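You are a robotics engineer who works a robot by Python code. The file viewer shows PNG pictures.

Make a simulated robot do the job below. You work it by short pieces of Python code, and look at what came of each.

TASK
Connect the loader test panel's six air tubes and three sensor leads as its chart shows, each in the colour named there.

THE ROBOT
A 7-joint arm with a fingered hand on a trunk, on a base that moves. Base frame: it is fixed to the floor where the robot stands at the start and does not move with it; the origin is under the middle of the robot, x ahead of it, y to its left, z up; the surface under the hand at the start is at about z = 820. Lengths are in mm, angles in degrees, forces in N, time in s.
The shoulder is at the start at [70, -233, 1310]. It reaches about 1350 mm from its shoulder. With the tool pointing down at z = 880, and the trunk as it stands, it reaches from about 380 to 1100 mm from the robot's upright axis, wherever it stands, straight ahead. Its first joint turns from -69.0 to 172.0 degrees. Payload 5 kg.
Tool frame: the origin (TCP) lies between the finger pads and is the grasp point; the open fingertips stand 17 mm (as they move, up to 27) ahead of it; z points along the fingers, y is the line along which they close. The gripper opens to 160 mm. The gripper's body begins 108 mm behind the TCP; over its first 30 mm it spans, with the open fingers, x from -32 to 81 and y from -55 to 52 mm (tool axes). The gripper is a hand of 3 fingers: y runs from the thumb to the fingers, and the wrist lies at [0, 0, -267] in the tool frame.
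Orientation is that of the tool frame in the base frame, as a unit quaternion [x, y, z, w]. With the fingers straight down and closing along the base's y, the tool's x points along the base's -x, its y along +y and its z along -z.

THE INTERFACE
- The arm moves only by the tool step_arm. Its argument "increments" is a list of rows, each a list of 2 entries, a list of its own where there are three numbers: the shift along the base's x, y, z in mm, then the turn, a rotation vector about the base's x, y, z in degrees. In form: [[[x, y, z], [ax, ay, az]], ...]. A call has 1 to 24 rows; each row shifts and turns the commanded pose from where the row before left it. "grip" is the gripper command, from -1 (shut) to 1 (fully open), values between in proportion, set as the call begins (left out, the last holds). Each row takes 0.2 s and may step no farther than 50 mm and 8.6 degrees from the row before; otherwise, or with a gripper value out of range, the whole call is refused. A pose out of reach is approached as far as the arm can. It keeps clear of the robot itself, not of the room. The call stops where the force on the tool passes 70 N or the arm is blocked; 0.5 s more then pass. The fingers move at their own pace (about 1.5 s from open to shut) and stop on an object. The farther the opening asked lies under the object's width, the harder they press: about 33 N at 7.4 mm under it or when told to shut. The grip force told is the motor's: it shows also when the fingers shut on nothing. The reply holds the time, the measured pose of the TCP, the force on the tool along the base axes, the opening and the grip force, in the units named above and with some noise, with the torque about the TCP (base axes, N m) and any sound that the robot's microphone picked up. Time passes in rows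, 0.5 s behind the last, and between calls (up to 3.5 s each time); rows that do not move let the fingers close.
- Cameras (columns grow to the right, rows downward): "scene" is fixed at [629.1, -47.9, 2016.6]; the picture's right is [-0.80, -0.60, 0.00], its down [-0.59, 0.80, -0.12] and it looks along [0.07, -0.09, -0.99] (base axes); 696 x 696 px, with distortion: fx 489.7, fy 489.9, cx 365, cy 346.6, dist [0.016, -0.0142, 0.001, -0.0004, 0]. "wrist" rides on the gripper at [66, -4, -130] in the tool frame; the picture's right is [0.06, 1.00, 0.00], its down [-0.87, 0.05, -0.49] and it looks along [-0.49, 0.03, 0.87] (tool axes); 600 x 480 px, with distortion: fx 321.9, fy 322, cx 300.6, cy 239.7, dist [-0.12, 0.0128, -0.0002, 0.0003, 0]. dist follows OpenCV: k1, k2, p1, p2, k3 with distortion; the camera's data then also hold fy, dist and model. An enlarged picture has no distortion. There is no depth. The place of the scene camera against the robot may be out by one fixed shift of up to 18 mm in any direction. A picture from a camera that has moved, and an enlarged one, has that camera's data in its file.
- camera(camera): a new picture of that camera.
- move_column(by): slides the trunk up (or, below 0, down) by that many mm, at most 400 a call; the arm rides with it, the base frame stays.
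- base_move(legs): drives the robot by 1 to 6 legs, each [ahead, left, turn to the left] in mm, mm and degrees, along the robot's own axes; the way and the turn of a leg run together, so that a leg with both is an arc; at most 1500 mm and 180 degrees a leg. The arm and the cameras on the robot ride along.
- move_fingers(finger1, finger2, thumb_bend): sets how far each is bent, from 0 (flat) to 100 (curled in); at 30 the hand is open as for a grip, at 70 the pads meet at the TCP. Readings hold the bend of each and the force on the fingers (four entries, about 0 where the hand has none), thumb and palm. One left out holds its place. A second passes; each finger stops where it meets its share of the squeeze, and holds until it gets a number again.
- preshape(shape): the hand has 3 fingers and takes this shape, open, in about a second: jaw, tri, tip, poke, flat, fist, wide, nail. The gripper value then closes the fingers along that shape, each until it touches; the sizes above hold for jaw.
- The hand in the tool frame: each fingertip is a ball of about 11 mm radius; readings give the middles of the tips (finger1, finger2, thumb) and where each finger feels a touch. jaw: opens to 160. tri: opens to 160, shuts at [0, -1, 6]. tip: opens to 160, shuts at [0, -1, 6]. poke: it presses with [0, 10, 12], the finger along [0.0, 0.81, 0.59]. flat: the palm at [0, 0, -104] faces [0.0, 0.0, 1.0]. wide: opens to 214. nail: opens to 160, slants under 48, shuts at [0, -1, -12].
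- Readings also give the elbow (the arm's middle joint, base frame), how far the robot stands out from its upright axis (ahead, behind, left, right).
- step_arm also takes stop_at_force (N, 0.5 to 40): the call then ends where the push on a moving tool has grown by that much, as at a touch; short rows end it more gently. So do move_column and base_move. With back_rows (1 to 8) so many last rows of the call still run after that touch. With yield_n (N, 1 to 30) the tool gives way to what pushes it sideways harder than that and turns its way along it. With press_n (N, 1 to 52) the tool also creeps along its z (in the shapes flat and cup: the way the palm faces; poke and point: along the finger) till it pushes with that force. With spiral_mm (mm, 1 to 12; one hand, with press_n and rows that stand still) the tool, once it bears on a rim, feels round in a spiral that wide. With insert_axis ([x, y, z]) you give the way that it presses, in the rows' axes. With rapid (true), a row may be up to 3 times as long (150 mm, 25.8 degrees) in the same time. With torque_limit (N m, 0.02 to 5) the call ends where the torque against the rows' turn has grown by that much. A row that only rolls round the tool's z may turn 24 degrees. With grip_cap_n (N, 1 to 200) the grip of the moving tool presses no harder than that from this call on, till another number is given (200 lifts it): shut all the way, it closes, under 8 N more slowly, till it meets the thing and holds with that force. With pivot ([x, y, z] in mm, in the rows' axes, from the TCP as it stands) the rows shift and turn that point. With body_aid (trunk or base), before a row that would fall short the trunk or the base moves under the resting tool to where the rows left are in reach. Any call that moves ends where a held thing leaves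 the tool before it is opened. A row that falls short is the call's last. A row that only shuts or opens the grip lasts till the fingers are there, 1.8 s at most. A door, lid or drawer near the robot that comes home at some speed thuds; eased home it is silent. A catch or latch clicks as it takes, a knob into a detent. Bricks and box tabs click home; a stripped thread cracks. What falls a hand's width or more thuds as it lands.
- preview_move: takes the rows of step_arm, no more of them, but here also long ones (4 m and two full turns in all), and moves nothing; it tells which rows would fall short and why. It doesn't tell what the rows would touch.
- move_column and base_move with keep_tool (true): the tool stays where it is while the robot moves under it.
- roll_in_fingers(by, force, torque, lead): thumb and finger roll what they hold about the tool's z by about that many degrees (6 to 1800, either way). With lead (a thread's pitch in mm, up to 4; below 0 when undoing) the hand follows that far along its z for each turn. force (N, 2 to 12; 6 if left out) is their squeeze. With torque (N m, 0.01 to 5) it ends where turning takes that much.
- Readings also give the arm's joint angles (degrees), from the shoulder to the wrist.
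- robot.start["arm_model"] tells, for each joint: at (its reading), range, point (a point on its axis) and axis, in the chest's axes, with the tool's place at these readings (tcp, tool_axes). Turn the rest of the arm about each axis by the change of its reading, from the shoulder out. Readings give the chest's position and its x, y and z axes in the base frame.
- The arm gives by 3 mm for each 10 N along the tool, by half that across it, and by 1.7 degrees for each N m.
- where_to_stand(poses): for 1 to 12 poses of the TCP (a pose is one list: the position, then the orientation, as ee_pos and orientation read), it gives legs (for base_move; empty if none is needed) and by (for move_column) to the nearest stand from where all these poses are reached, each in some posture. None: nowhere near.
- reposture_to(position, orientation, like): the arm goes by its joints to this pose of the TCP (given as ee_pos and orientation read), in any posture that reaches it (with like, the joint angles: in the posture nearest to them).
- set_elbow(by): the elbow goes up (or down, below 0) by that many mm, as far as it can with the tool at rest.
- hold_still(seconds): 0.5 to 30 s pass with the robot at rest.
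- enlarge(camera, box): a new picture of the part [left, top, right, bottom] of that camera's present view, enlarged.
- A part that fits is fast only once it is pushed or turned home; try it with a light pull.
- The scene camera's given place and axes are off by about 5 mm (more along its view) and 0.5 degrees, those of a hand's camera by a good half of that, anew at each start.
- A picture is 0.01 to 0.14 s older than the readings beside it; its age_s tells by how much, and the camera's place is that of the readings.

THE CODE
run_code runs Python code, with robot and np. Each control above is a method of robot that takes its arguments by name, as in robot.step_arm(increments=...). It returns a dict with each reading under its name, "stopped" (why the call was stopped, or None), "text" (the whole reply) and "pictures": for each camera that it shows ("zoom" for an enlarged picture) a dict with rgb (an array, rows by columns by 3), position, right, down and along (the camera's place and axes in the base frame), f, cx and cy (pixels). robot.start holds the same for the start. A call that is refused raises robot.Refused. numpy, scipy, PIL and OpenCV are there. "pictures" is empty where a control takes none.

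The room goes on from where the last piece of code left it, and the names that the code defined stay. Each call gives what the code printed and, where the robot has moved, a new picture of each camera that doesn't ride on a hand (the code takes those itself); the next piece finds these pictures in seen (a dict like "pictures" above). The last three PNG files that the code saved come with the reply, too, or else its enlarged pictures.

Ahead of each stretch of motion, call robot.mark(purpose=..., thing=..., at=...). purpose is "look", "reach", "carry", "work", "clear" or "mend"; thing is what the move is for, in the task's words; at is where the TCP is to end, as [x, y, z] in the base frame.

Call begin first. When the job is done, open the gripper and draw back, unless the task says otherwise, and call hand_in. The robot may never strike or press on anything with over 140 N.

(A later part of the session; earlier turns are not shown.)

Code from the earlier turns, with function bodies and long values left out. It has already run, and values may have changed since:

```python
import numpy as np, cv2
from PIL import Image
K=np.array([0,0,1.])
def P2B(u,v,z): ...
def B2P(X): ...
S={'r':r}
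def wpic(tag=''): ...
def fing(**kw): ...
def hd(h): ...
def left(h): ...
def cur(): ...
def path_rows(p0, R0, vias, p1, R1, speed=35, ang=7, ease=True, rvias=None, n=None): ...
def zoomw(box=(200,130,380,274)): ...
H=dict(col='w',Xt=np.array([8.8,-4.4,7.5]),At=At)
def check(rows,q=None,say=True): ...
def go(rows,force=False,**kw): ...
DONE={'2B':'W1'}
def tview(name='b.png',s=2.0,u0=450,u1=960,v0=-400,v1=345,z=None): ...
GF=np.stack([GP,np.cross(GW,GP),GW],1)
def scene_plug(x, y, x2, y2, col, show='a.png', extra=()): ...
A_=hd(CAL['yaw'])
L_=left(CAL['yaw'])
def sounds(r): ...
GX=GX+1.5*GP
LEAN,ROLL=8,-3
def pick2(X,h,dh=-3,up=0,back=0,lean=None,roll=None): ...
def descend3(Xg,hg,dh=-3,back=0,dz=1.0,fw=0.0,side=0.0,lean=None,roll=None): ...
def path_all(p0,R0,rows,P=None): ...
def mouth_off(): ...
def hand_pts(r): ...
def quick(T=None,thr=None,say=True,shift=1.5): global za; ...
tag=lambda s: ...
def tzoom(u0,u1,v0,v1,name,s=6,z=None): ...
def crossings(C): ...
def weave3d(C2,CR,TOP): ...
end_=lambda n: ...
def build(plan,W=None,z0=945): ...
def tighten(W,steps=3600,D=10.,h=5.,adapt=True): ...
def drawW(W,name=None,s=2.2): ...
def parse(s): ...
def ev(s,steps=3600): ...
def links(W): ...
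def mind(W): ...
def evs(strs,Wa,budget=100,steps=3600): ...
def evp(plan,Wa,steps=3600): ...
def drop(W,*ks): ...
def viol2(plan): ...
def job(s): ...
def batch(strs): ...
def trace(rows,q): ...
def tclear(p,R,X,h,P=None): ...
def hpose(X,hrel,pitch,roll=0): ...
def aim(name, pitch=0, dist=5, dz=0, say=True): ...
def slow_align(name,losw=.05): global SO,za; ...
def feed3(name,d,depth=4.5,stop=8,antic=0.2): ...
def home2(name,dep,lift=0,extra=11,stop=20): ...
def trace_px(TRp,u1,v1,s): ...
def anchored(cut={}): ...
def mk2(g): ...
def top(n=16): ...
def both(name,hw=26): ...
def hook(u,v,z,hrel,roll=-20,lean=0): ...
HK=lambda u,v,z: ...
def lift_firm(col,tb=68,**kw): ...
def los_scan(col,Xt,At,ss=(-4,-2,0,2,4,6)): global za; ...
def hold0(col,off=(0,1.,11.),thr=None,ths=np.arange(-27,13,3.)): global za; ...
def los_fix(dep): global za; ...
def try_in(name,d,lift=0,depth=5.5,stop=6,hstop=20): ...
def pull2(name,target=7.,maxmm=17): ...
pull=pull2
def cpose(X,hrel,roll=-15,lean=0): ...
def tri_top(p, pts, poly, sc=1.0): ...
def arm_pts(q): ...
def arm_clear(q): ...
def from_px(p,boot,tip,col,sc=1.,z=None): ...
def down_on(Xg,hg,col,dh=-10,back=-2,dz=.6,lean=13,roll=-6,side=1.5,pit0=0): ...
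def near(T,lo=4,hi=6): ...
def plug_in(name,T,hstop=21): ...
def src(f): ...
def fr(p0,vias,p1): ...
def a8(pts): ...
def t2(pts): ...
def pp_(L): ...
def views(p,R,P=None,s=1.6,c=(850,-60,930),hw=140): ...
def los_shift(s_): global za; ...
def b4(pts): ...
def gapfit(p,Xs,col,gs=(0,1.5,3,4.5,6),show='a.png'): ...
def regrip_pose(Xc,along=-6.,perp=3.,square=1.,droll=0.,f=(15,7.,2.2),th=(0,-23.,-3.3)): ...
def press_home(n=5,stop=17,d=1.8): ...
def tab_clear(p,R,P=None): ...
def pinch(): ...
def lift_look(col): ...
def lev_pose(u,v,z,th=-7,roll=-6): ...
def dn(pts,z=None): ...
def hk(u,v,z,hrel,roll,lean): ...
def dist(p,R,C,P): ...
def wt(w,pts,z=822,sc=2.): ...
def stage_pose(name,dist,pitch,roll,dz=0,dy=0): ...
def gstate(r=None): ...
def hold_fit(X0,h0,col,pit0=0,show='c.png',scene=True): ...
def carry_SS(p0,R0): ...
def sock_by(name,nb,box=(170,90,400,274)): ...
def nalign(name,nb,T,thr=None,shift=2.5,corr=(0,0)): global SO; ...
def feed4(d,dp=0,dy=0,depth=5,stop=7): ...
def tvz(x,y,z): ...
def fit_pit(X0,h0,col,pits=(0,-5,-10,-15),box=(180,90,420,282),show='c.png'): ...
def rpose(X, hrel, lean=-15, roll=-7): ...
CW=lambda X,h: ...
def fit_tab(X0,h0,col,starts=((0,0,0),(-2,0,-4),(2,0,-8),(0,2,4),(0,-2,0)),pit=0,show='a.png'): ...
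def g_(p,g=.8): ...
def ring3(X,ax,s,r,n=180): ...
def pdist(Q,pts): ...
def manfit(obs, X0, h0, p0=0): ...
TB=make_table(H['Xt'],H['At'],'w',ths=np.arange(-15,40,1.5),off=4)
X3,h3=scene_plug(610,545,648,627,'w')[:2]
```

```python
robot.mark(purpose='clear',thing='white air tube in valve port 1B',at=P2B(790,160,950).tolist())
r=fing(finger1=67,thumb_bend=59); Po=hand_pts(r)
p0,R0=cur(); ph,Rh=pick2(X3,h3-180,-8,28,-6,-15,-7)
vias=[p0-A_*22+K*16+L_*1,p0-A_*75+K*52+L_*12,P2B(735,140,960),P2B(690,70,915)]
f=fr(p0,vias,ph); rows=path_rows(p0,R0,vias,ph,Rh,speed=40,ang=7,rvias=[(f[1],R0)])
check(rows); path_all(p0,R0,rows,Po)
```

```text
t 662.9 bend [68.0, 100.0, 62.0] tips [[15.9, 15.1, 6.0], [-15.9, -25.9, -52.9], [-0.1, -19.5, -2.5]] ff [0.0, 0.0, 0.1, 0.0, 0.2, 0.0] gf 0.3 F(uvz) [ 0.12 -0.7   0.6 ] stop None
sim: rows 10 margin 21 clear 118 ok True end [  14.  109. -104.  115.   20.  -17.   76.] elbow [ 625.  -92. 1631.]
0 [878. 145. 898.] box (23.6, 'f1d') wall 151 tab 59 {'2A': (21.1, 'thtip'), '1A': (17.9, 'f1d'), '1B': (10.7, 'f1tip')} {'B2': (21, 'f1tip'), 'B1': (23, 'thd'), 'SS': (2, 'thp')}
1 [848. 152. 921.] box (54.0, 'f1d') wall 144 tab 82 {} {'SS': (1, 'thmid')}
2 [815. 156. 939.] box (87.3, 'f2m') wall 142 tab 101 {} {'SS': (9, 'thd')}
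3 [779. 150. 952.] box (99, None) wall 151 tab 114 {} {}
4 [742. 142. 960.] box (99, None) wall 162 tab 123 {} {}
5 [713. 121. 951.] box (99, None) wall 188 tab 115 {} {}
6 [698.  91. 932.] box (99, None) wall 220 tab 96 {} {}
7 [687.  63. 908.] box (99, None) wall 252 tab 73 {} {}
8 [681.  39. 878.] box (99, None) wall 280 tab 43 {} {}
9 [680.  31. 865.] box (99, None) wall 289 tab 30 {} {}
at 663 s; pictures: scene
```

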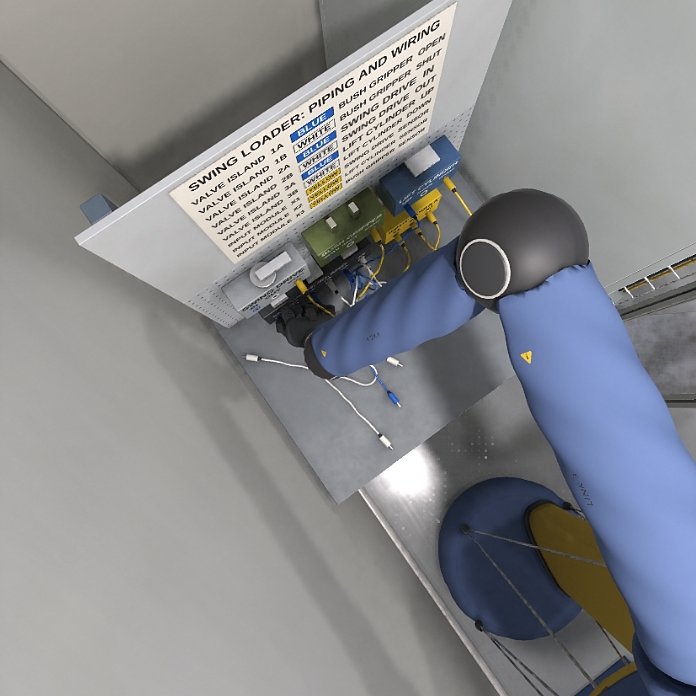

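```python
vias=[p0-A_*16+K*16+L_*1,p0-A_*62+K*52+L_*22,P2B(735,150,965),P2B(688,70,915)]
f=fr(p0,vias,ph); rows=path_rows(p0,R0,vias,ph,Rh,speed=32,ang=7,rvias=[(f[1],R0)])
r=go(rows[:5]) if 0 else None
robot.mark(purpose='reach',thing='free plug of the white air tube from 3B',at=(ph-K*28).tolist())
r=go(rows); print(sounds(r)); r=fing(finger1=65,thumb_bend=61)
tview('b.png'); w=wpic(); Image.fromarray(g_(w)).resize((1200,960)).save('c.png')
X3,h3=fit_tab(X3,h3,'w')
```

```text
sim: rows 13 margin 20 clear 115 ok True end [  15.  109. -105.  115.   19.  -17.   76.] elbow [ 624.  -95. 1631.]
t 666.5 P [678.18  33.27 867.5 ] F(uvz) [-0.13  0.07  0.2 ] M [0.02, -0.04, 0.03] open 30.0 gf 0.1 J [16.2, 108.5, -105.4, 114.8, 18.9, -17.1, 75.4] stop: None
[]
t 667.4 bend [65.0, 100.0, 62.0] tips [[15.1, 20.6, 5.5], [-15.9, -25.9, -52.9], [-0.8, -20.6, -2.3]] ff [0.1, 0.0, 0.0, 0.0, 0.1, 0.0] gf 0.0 F(uvz) [-0.06  0.19 -0.6 ] stop None
plug [672.4  37.2 826.6] heading -149.4 cost -0.6 balls F,T (along,left,up) [[-3.8, -19.4, 37.0], [7.7, 24.0, 35.8]]
at 667 s; pictures: scene, b.png, c.png, a.png
```

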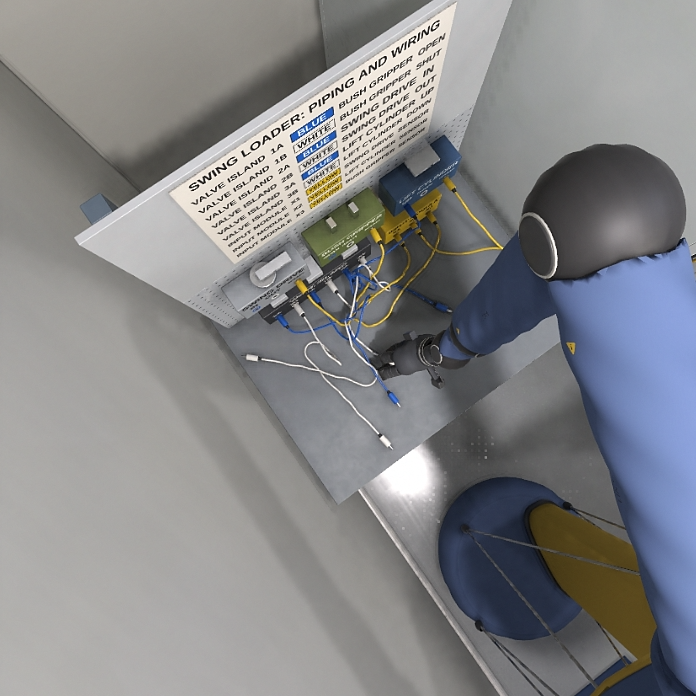

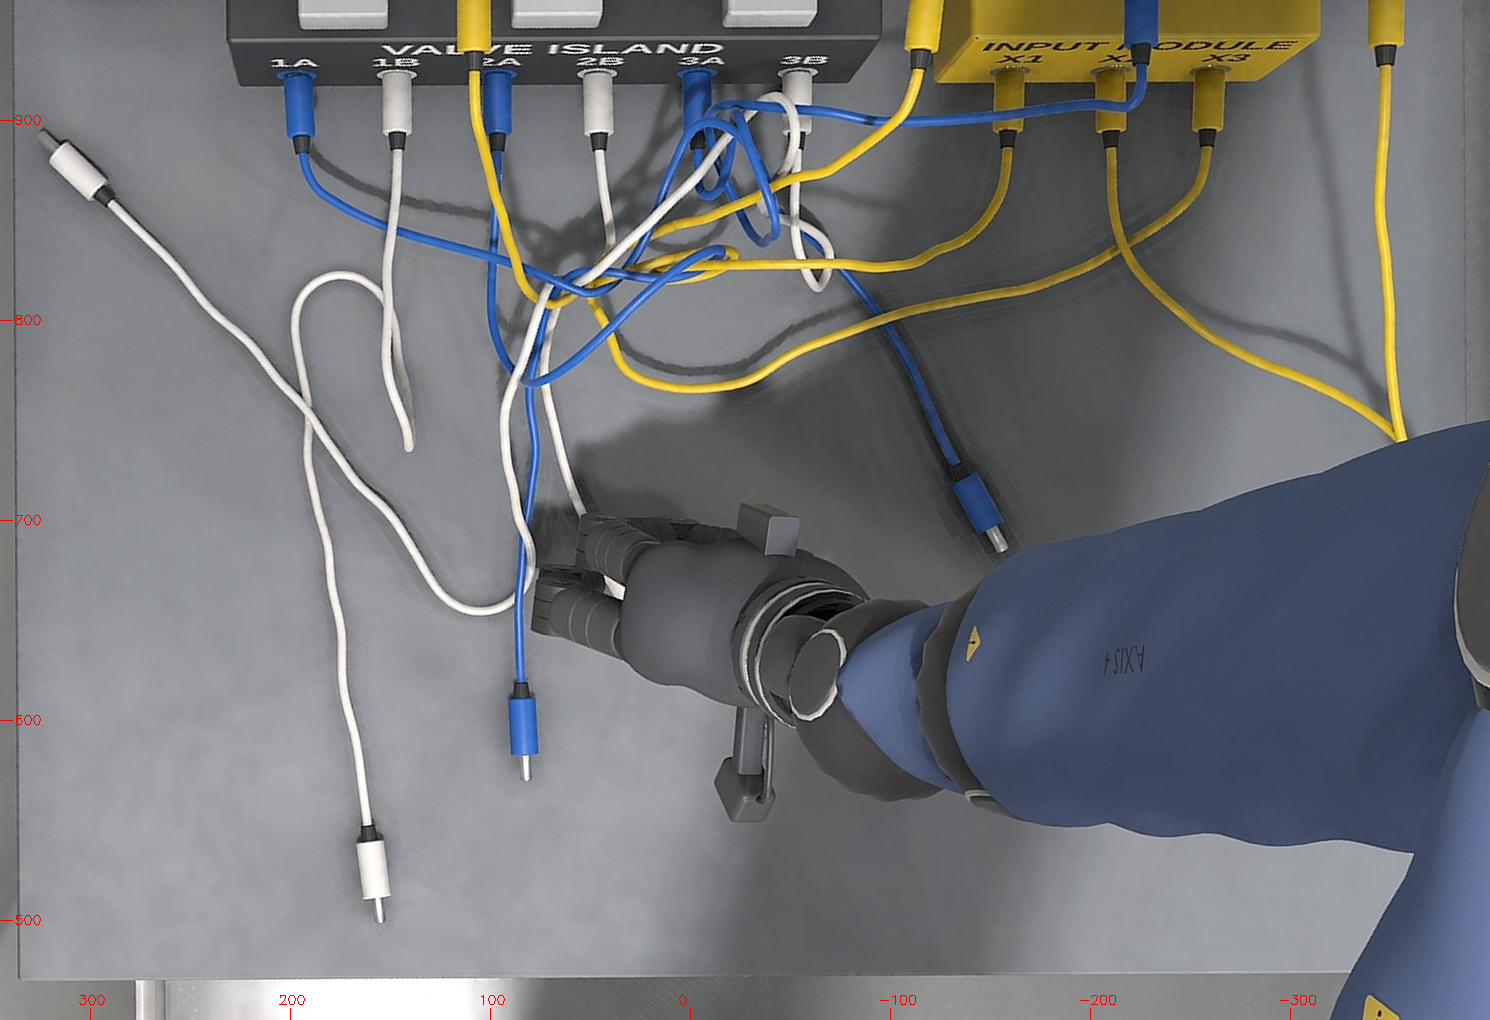

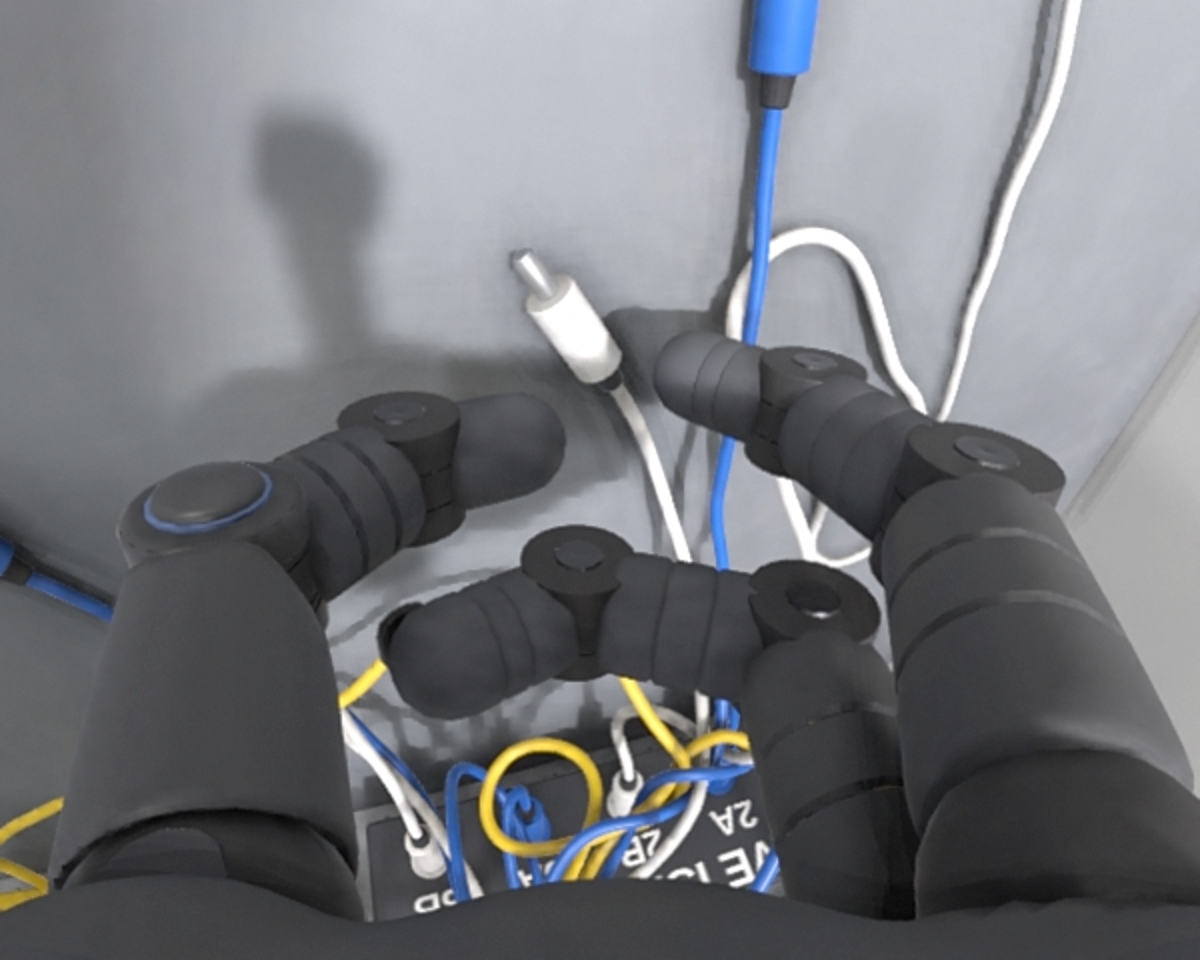

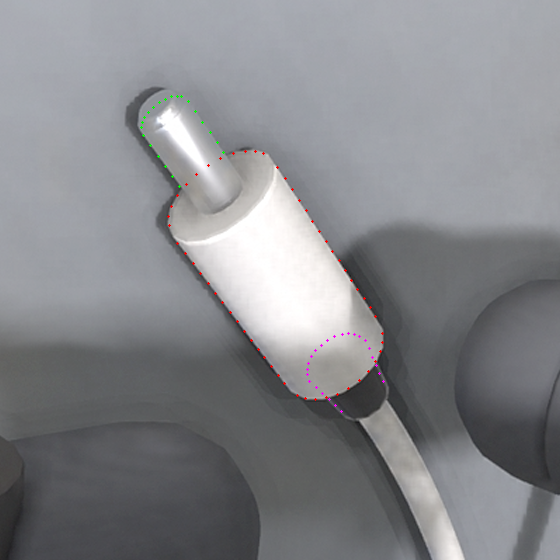

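```python
im=tzoom(730,925,-100,120,'a.png',s=6,z=860)
z=zoomw((250,320,410,448)); Image.fromarray(g_(z,.7)).resize((1200,960),Image.BICUBIC).save('b.png'); zhub=z
im=tzoom(740,860,10,130,'c.png',s=9,z=870)
```

```text
at 667 s; pictures: a.png, b.png, c.png
```

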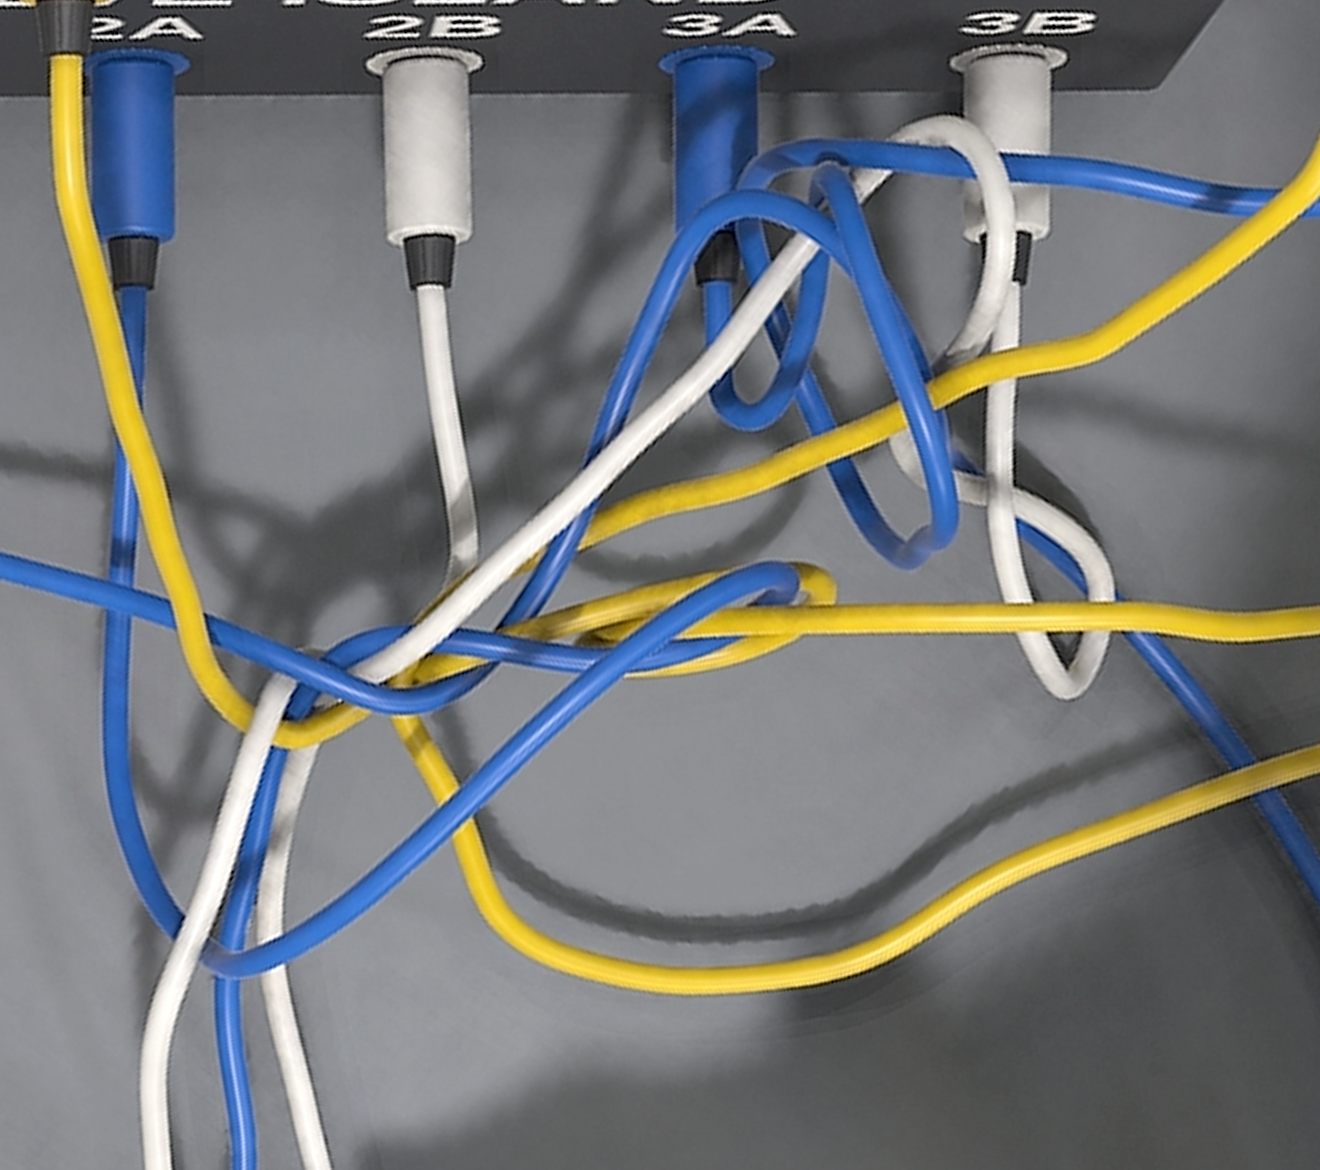

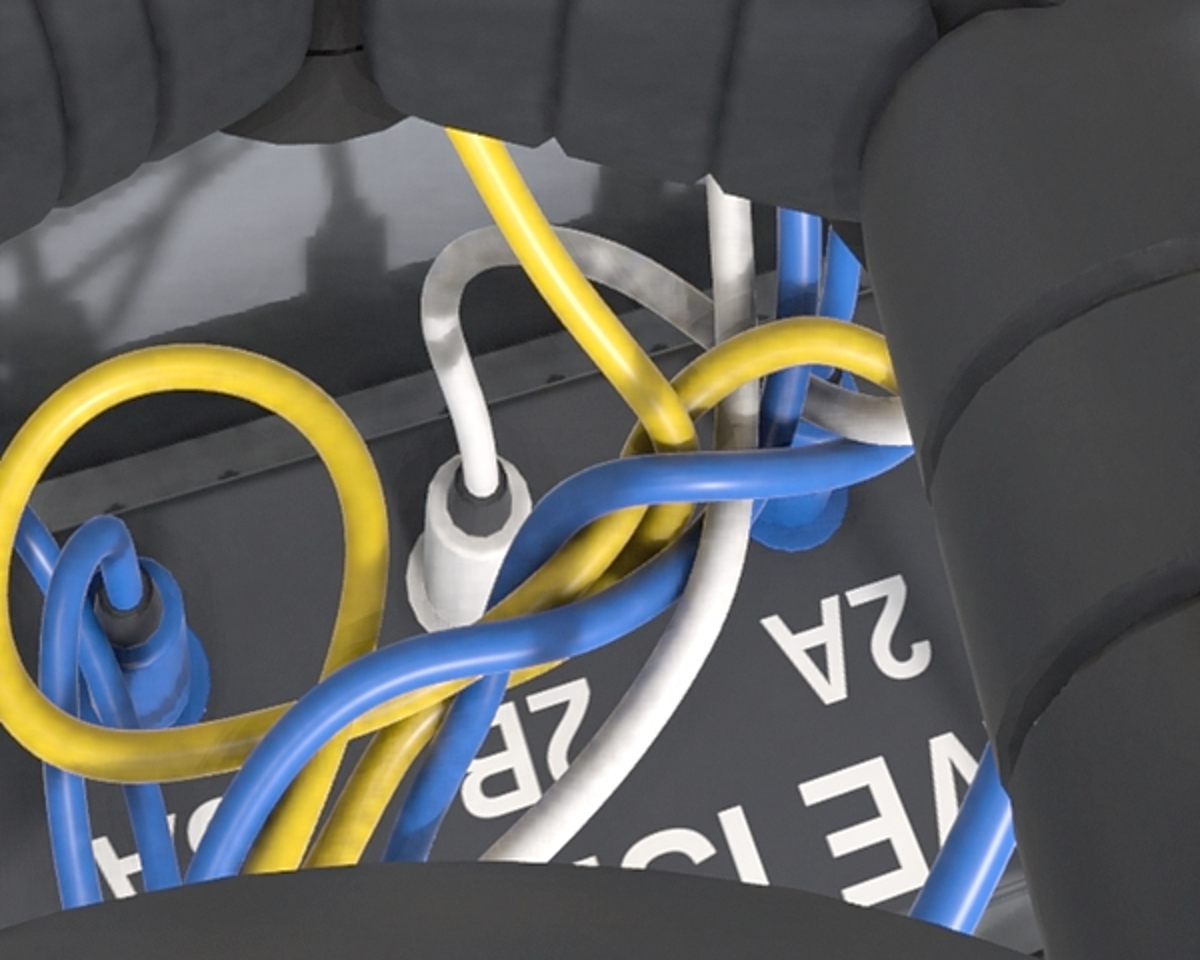

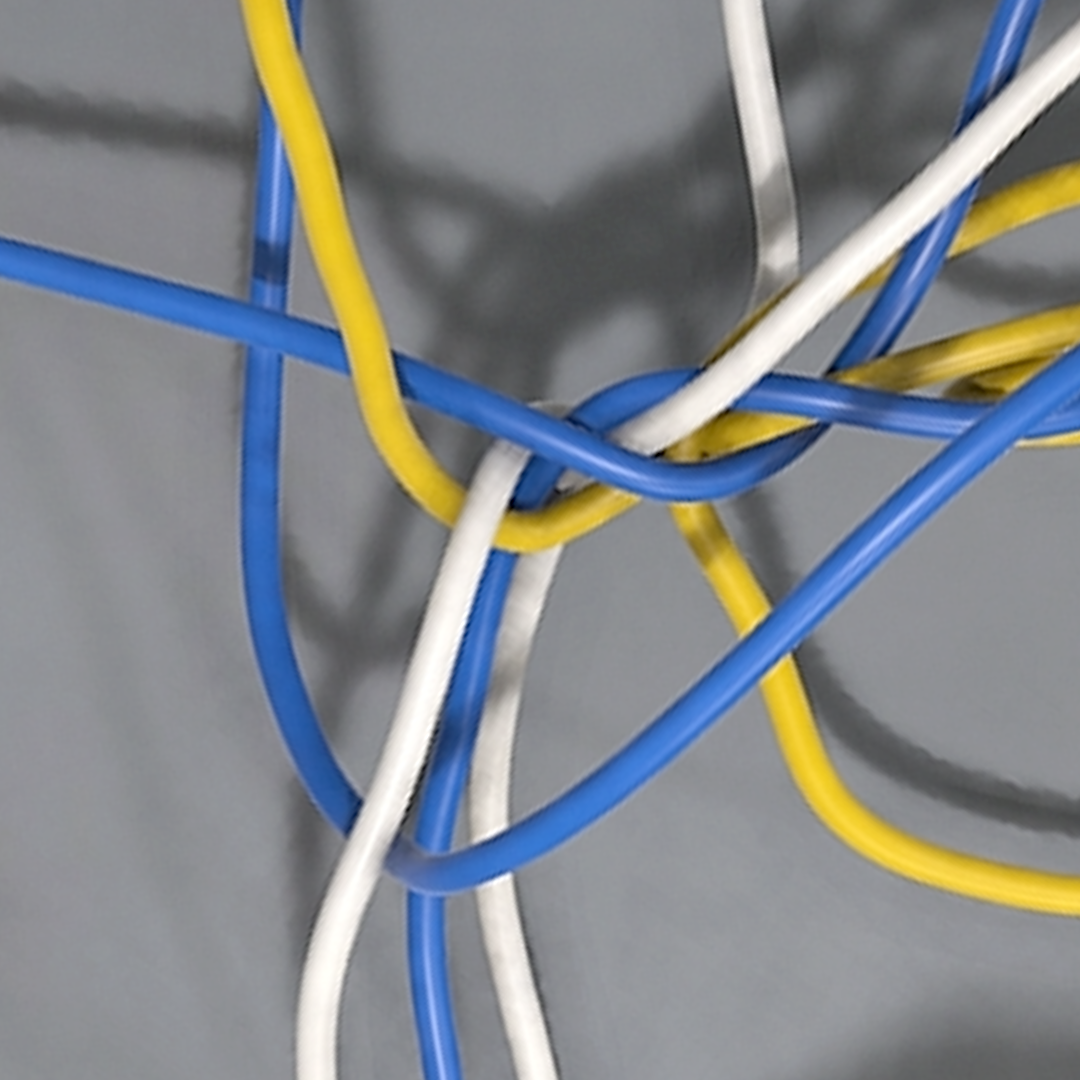

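```python
hr=h3-180
r=descend3(X3+left(hr)*2.0,hr,dh=-8,back=-6,dz=.8,lean=-15,roll=-7)
X3,h3=fit_tab(X3,h3,'w')
```

```text
sim: rows 3 margin 30 clear 181 ok True end [  16.  105. -106.  112.   20.  -16.   72.] elbow [ 632.  -91. 1604.]
t 668.3 P [683.36  38.47 840.1 ] F(uvz) [ 0.41  0.02 -0.3 ] M [-0.01, -0.03, -0.02] open 29.5 gf 0.0 J [15.9, 105.5, -105.7, 111.5, 20.1, -15.4, 72.1] stop: None
vs plan along,left,z [ 1.3  0.  -0.4] ff [0.1, 0.0, 0.0, 0.0, 0.1, 0.1] []
plug [670.9  37.  826.6] heading -149.5 cost -0.52 balls F,T (along,left,up) [[-10.2, -22.0, 8.7], [-2.0, 22.1, 7.5]]
at 668 s; pictures: scene, a.png
```

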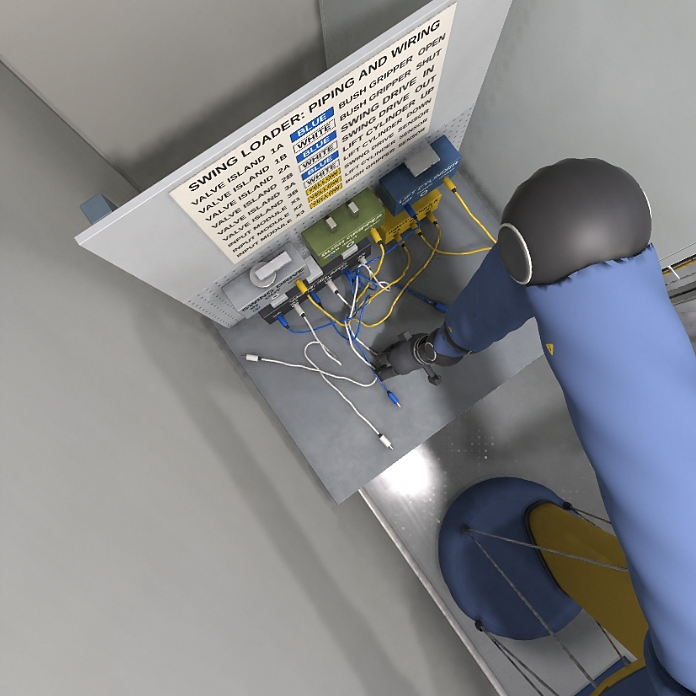

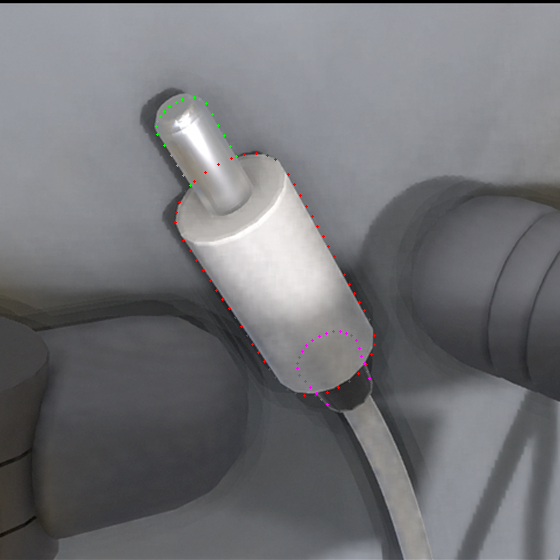

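```python
r=fing(finger1=75)
X3,h3=fit_tab(X3+left(h3)*4,h3,'w'); t,R=cur(); H.update(col='w',Xt=R.inv().apply(X3-t),At=R.inv().apply(hd(h3))); gstate()
```

```text
t 669.5 bend [75.0, 100.0, 58.0] tips [[15.3, -1.1, -1.7], [-15.9, -25.9, -52.9], [0.7, -25.4, -5.2]] ff [7.3, 0.1, 0.0, 0.0, 7.7, 0.0] gf 7.5 F(uvz) [0.27 1.13 0.2 ] stop None
plug [672.1  27.8 826.6] heading -141.2 cost -0.23 balls F,T (along,left,up) [[-3.4, -10.7, 9.2], [0.9, 17.5, 8.7]]
  N 7.3 7.7 tips [15.3 -1.1 -1.7] [  0.7 -25.4  -5.2] dist 28.6 touch [9.4, -7.4, 7.0] [7.7, -19.7, 7.1] apart 12.4 | ahead 1.3 off 9.6
at 670 s; pictures: scene, a.png
```

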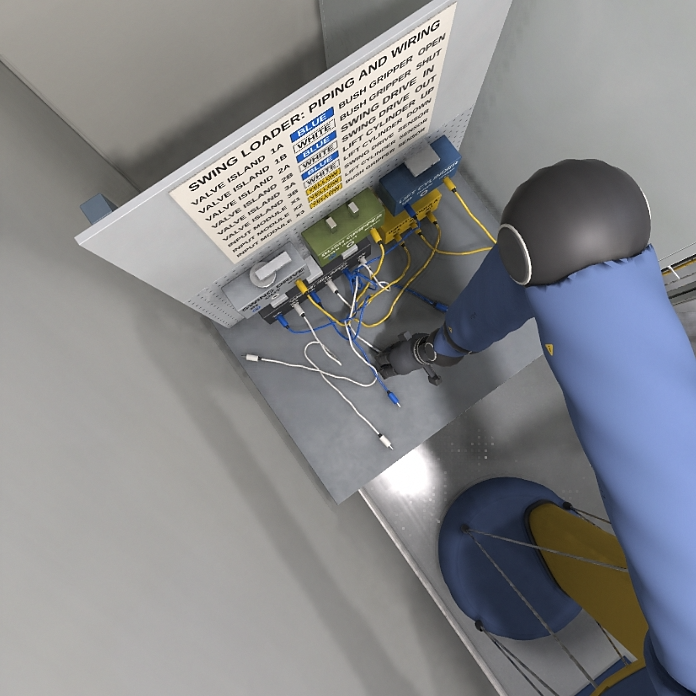

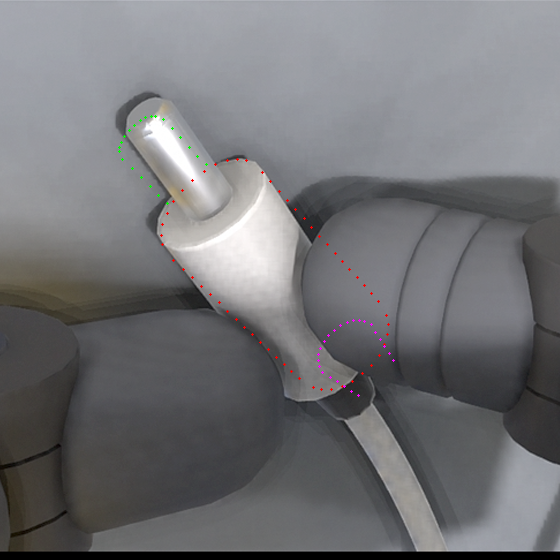

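```python
p0,R0=cur(); Xe=P2B(515,-100,834); pe=p0+(Xe-X3)
robot.mark(purpose='work',thing='draw slack of the white air tube from 3B out of the tangle',at=pe.tolist())
rows=path_rows(p0,R0,[p0+K*6+(pe-p0)*.06],pe,R0,speed=14)
F0=np.array(S['r']['contact_force']); r=go(rows,stop_at_force=4.); print(B2P(cur()[0]-p0).round(),r['finger forces'],r['fingertips'],r['touch'])
tview('b.png'); z=zoomw((200,110,400,270)); Image.fromarray(g_(z)).save('a.png')
```

```text
sim: rows 16 margin 21 clear 124 ok True end [   9.   98. -126.  122.   52.  -24.   55.] elbow [ 643.  -81. 1545.]
t 673.1 P [633.8   -0.54 846.3 ] F(uvz) [ 1.2  -0.15  0.4 ] M [-0.01, -0.03, 0.04] open 12.2 gf 8.6 J [15.2, 105.3, -112.2, 115.9, 28.1, -18.5, 67.6] stop: stopped in row 6: the force on the tool changed by as much as was asked; the commanded pose now lies on the row's line, as far along as the tool got
[-49. -41.   7.] [9.0, 0.1, 0.0, 0.1, 9.0, 0.0] [[15.0, 1.9, 0.1], [-15.9, -25.9, -52.9], [0.0, -20.5, -2.7]] [[12.0, -2.6, 6.4], None, [7.4, -15.0, 9.0]]
at 673 s; pictures: scene, b.png, a.png
```

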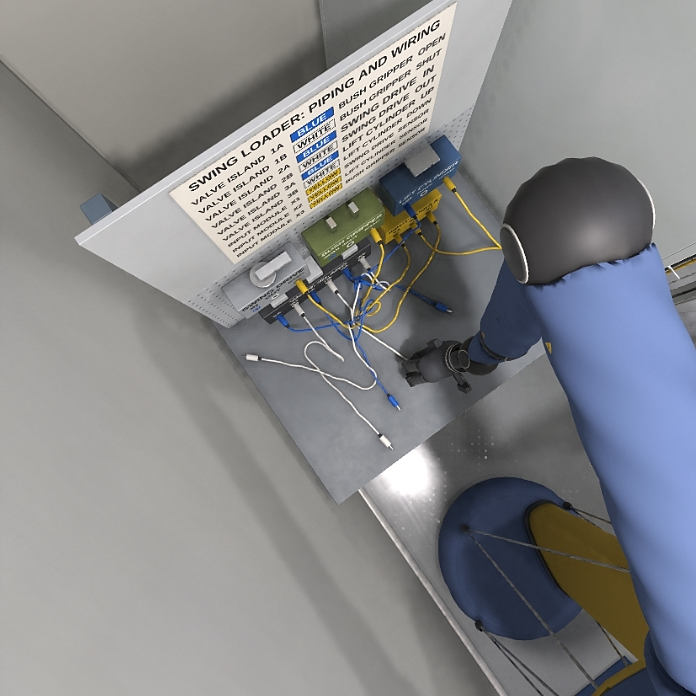

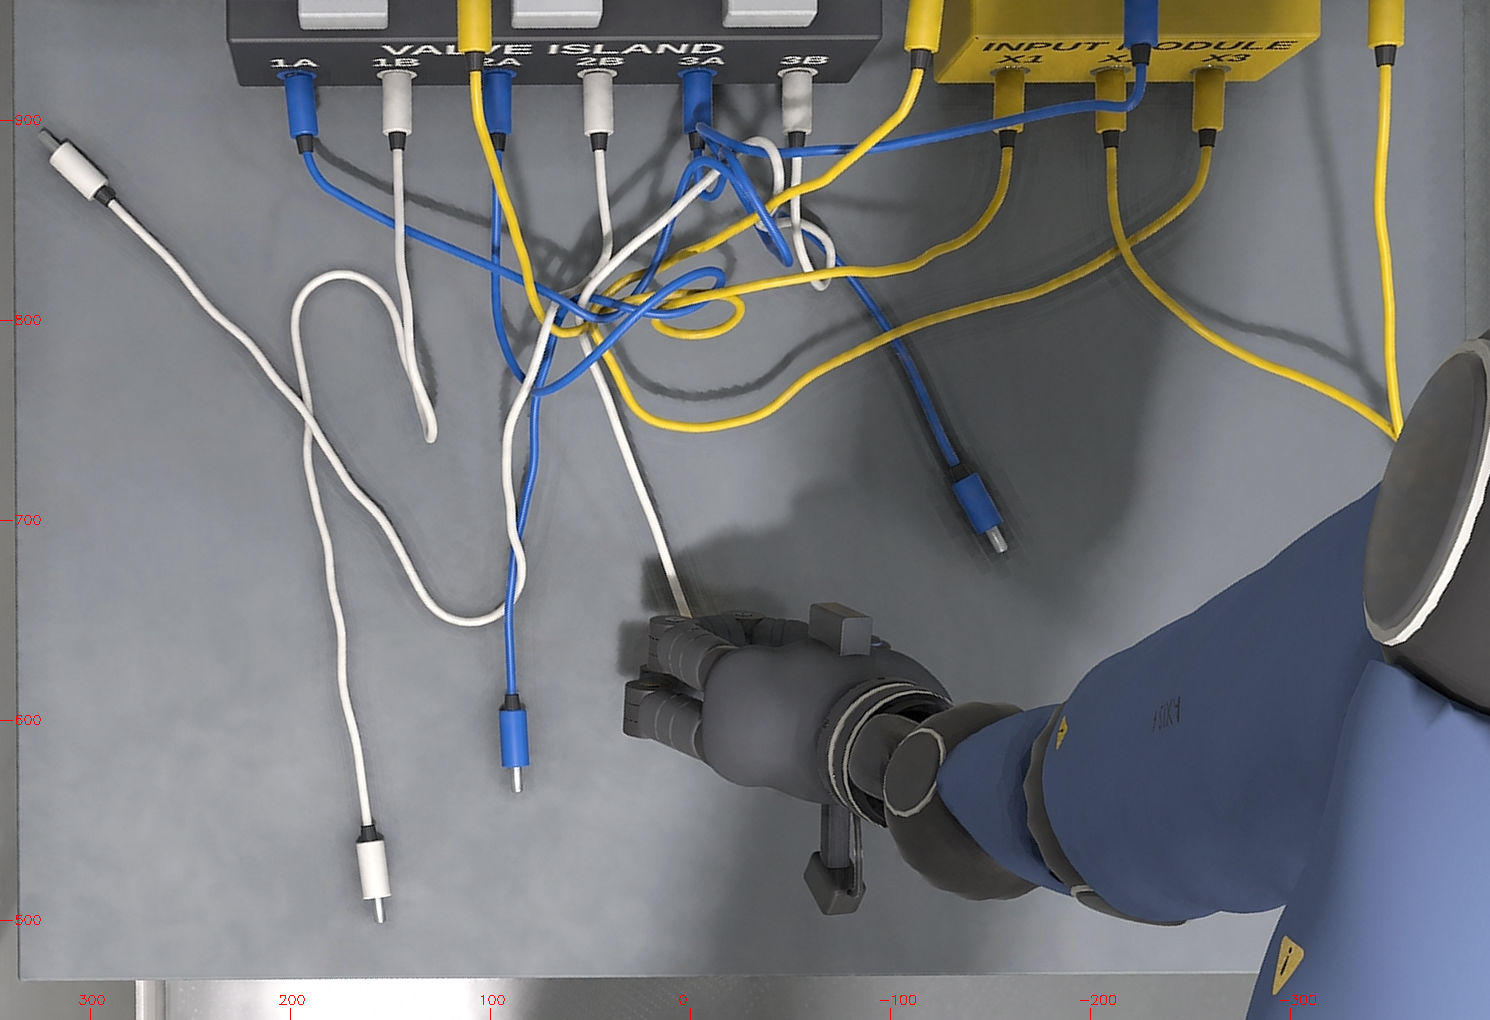

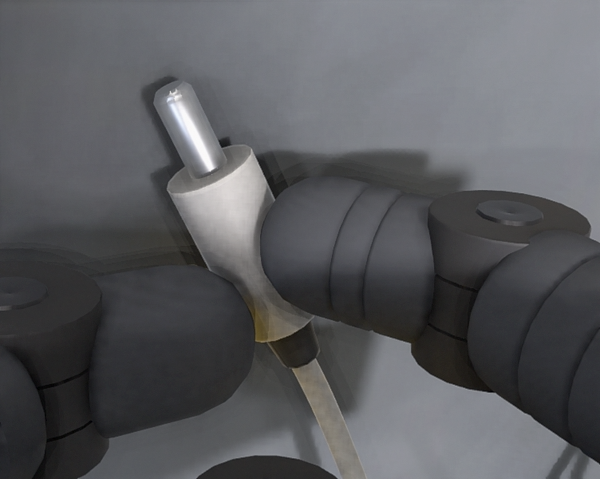

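```python
p1,R1=cur(); rows=path_rows(p1,R1,[],pe,R1,speed=14)
r=go(rows,stop_at_force=4.5); print(B2P(cur()[0]-p0).round(),r['finger forces'],r['fingertips'],r['touch'],sounds(r))
tview('b.png'); z=zoomw((200,110,400,270)); Image.fromarray(g_(z)).save('a.png')
```

```text
sim: rows 11 margin 20 clear 124 ok True end [  10.   98. -127.  122.   52.  -24.   55.] elbow [ 644.  -83. 1544.]
t 679.0 P [527.36 -86.63 846.3 ] F(uvz) [ 3.13  0.04 -0.4 ] M [-0.02, -0.01, 0.0] open 12.3 gf 9.5 J [9.2, 98.1, -125.5, 121.3, 51.5, -23.7, 55.8] stop: None
[-156. -126.    7.] [9.3, 0.0, 0.0, 0.1, 9.4, 0.0] [[15.0, 1.9, 0.1], [-15.9, -25.9, -52.9], [0.0, -20.5, -2.7]] [[12.1, -4.2, 6.1], None, [7.0, -14.9, 8.8]] []
at 682 s; pictures: scene, b.png, a.png
```

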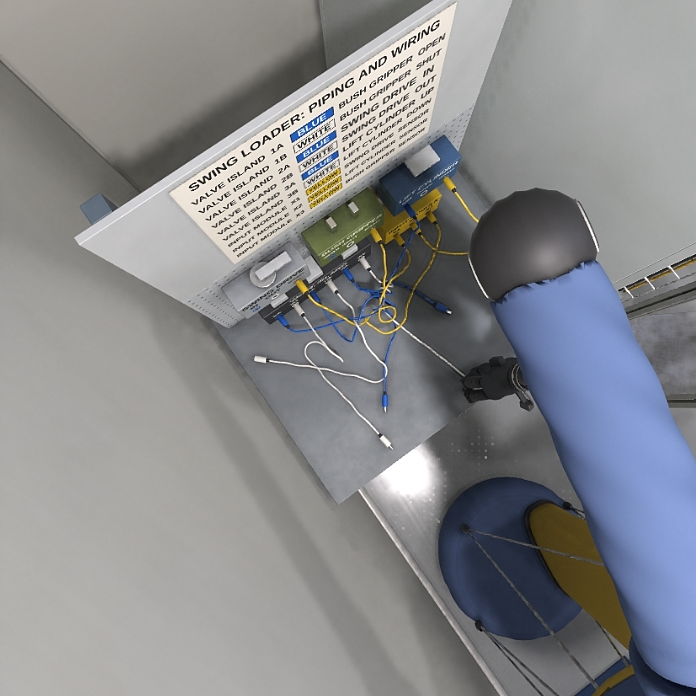

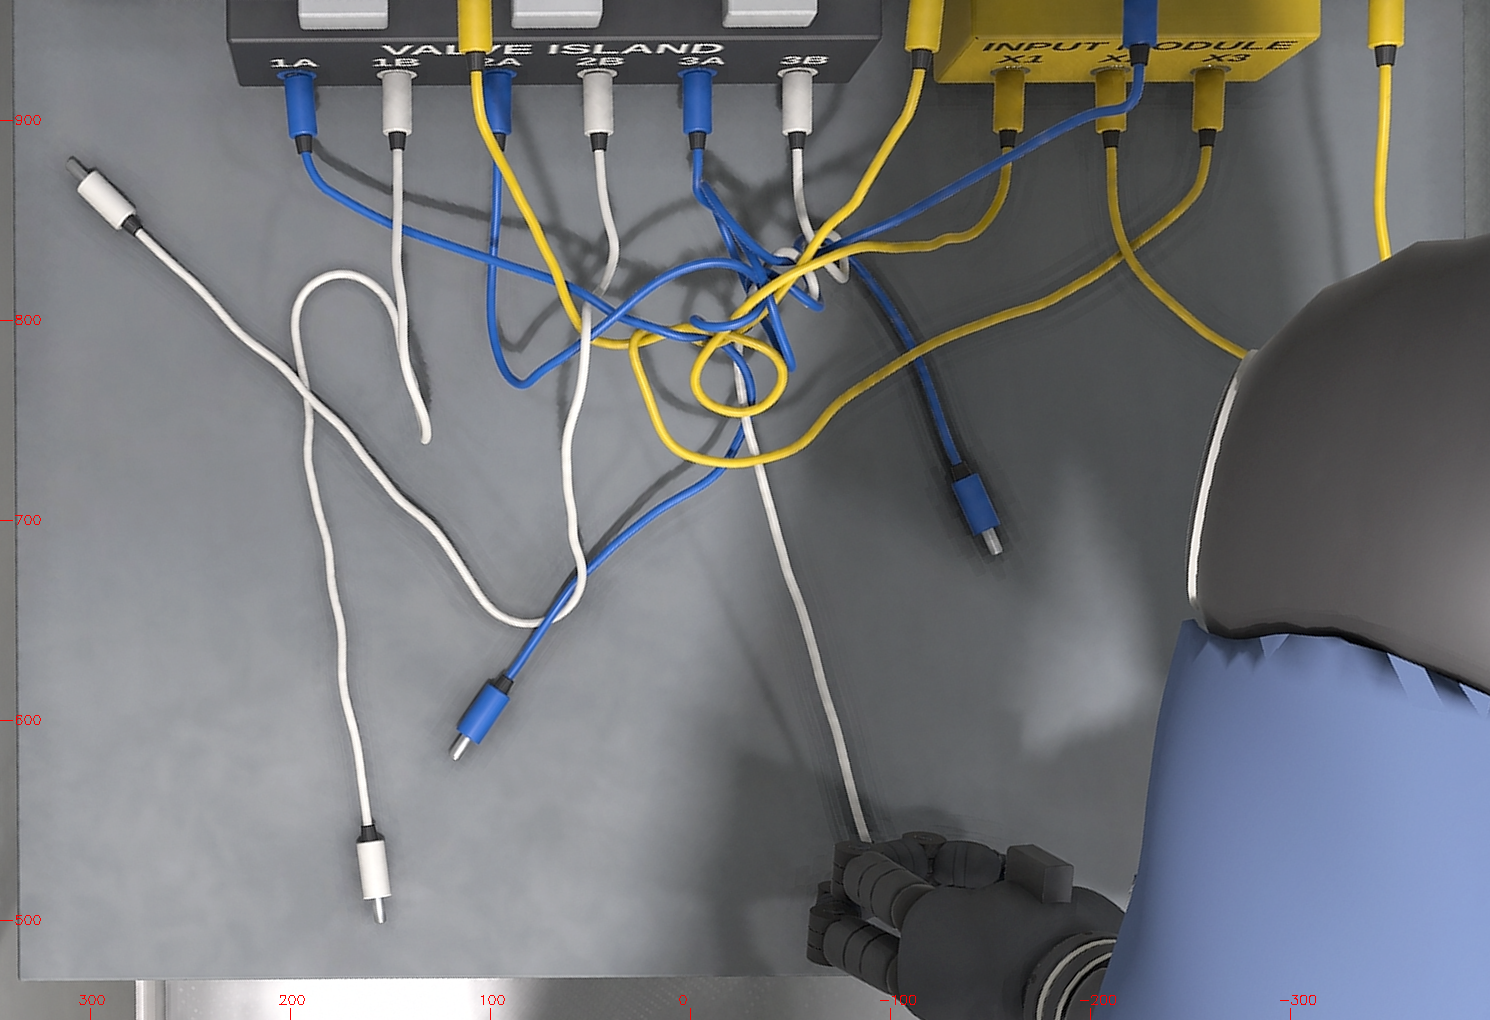

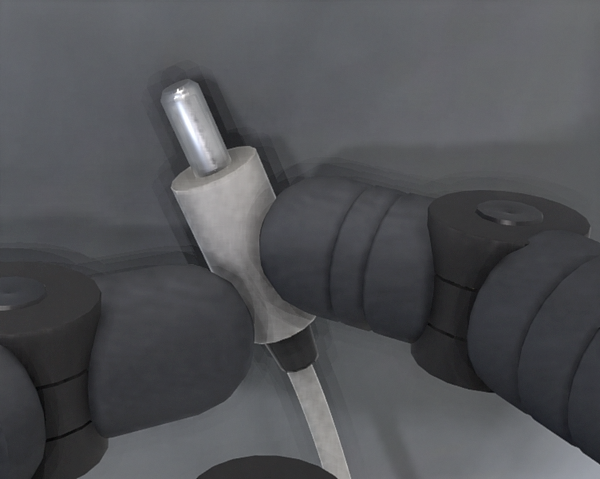

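```python
im=tzoom(700,900,-130,80,'a.png',s=6,z=860)
w=wpic(); Image.fromarray(g_(w)).resize((1200,960)).save('b.png')
```

```text
at 682 s; pictures: a.png, b.png
```

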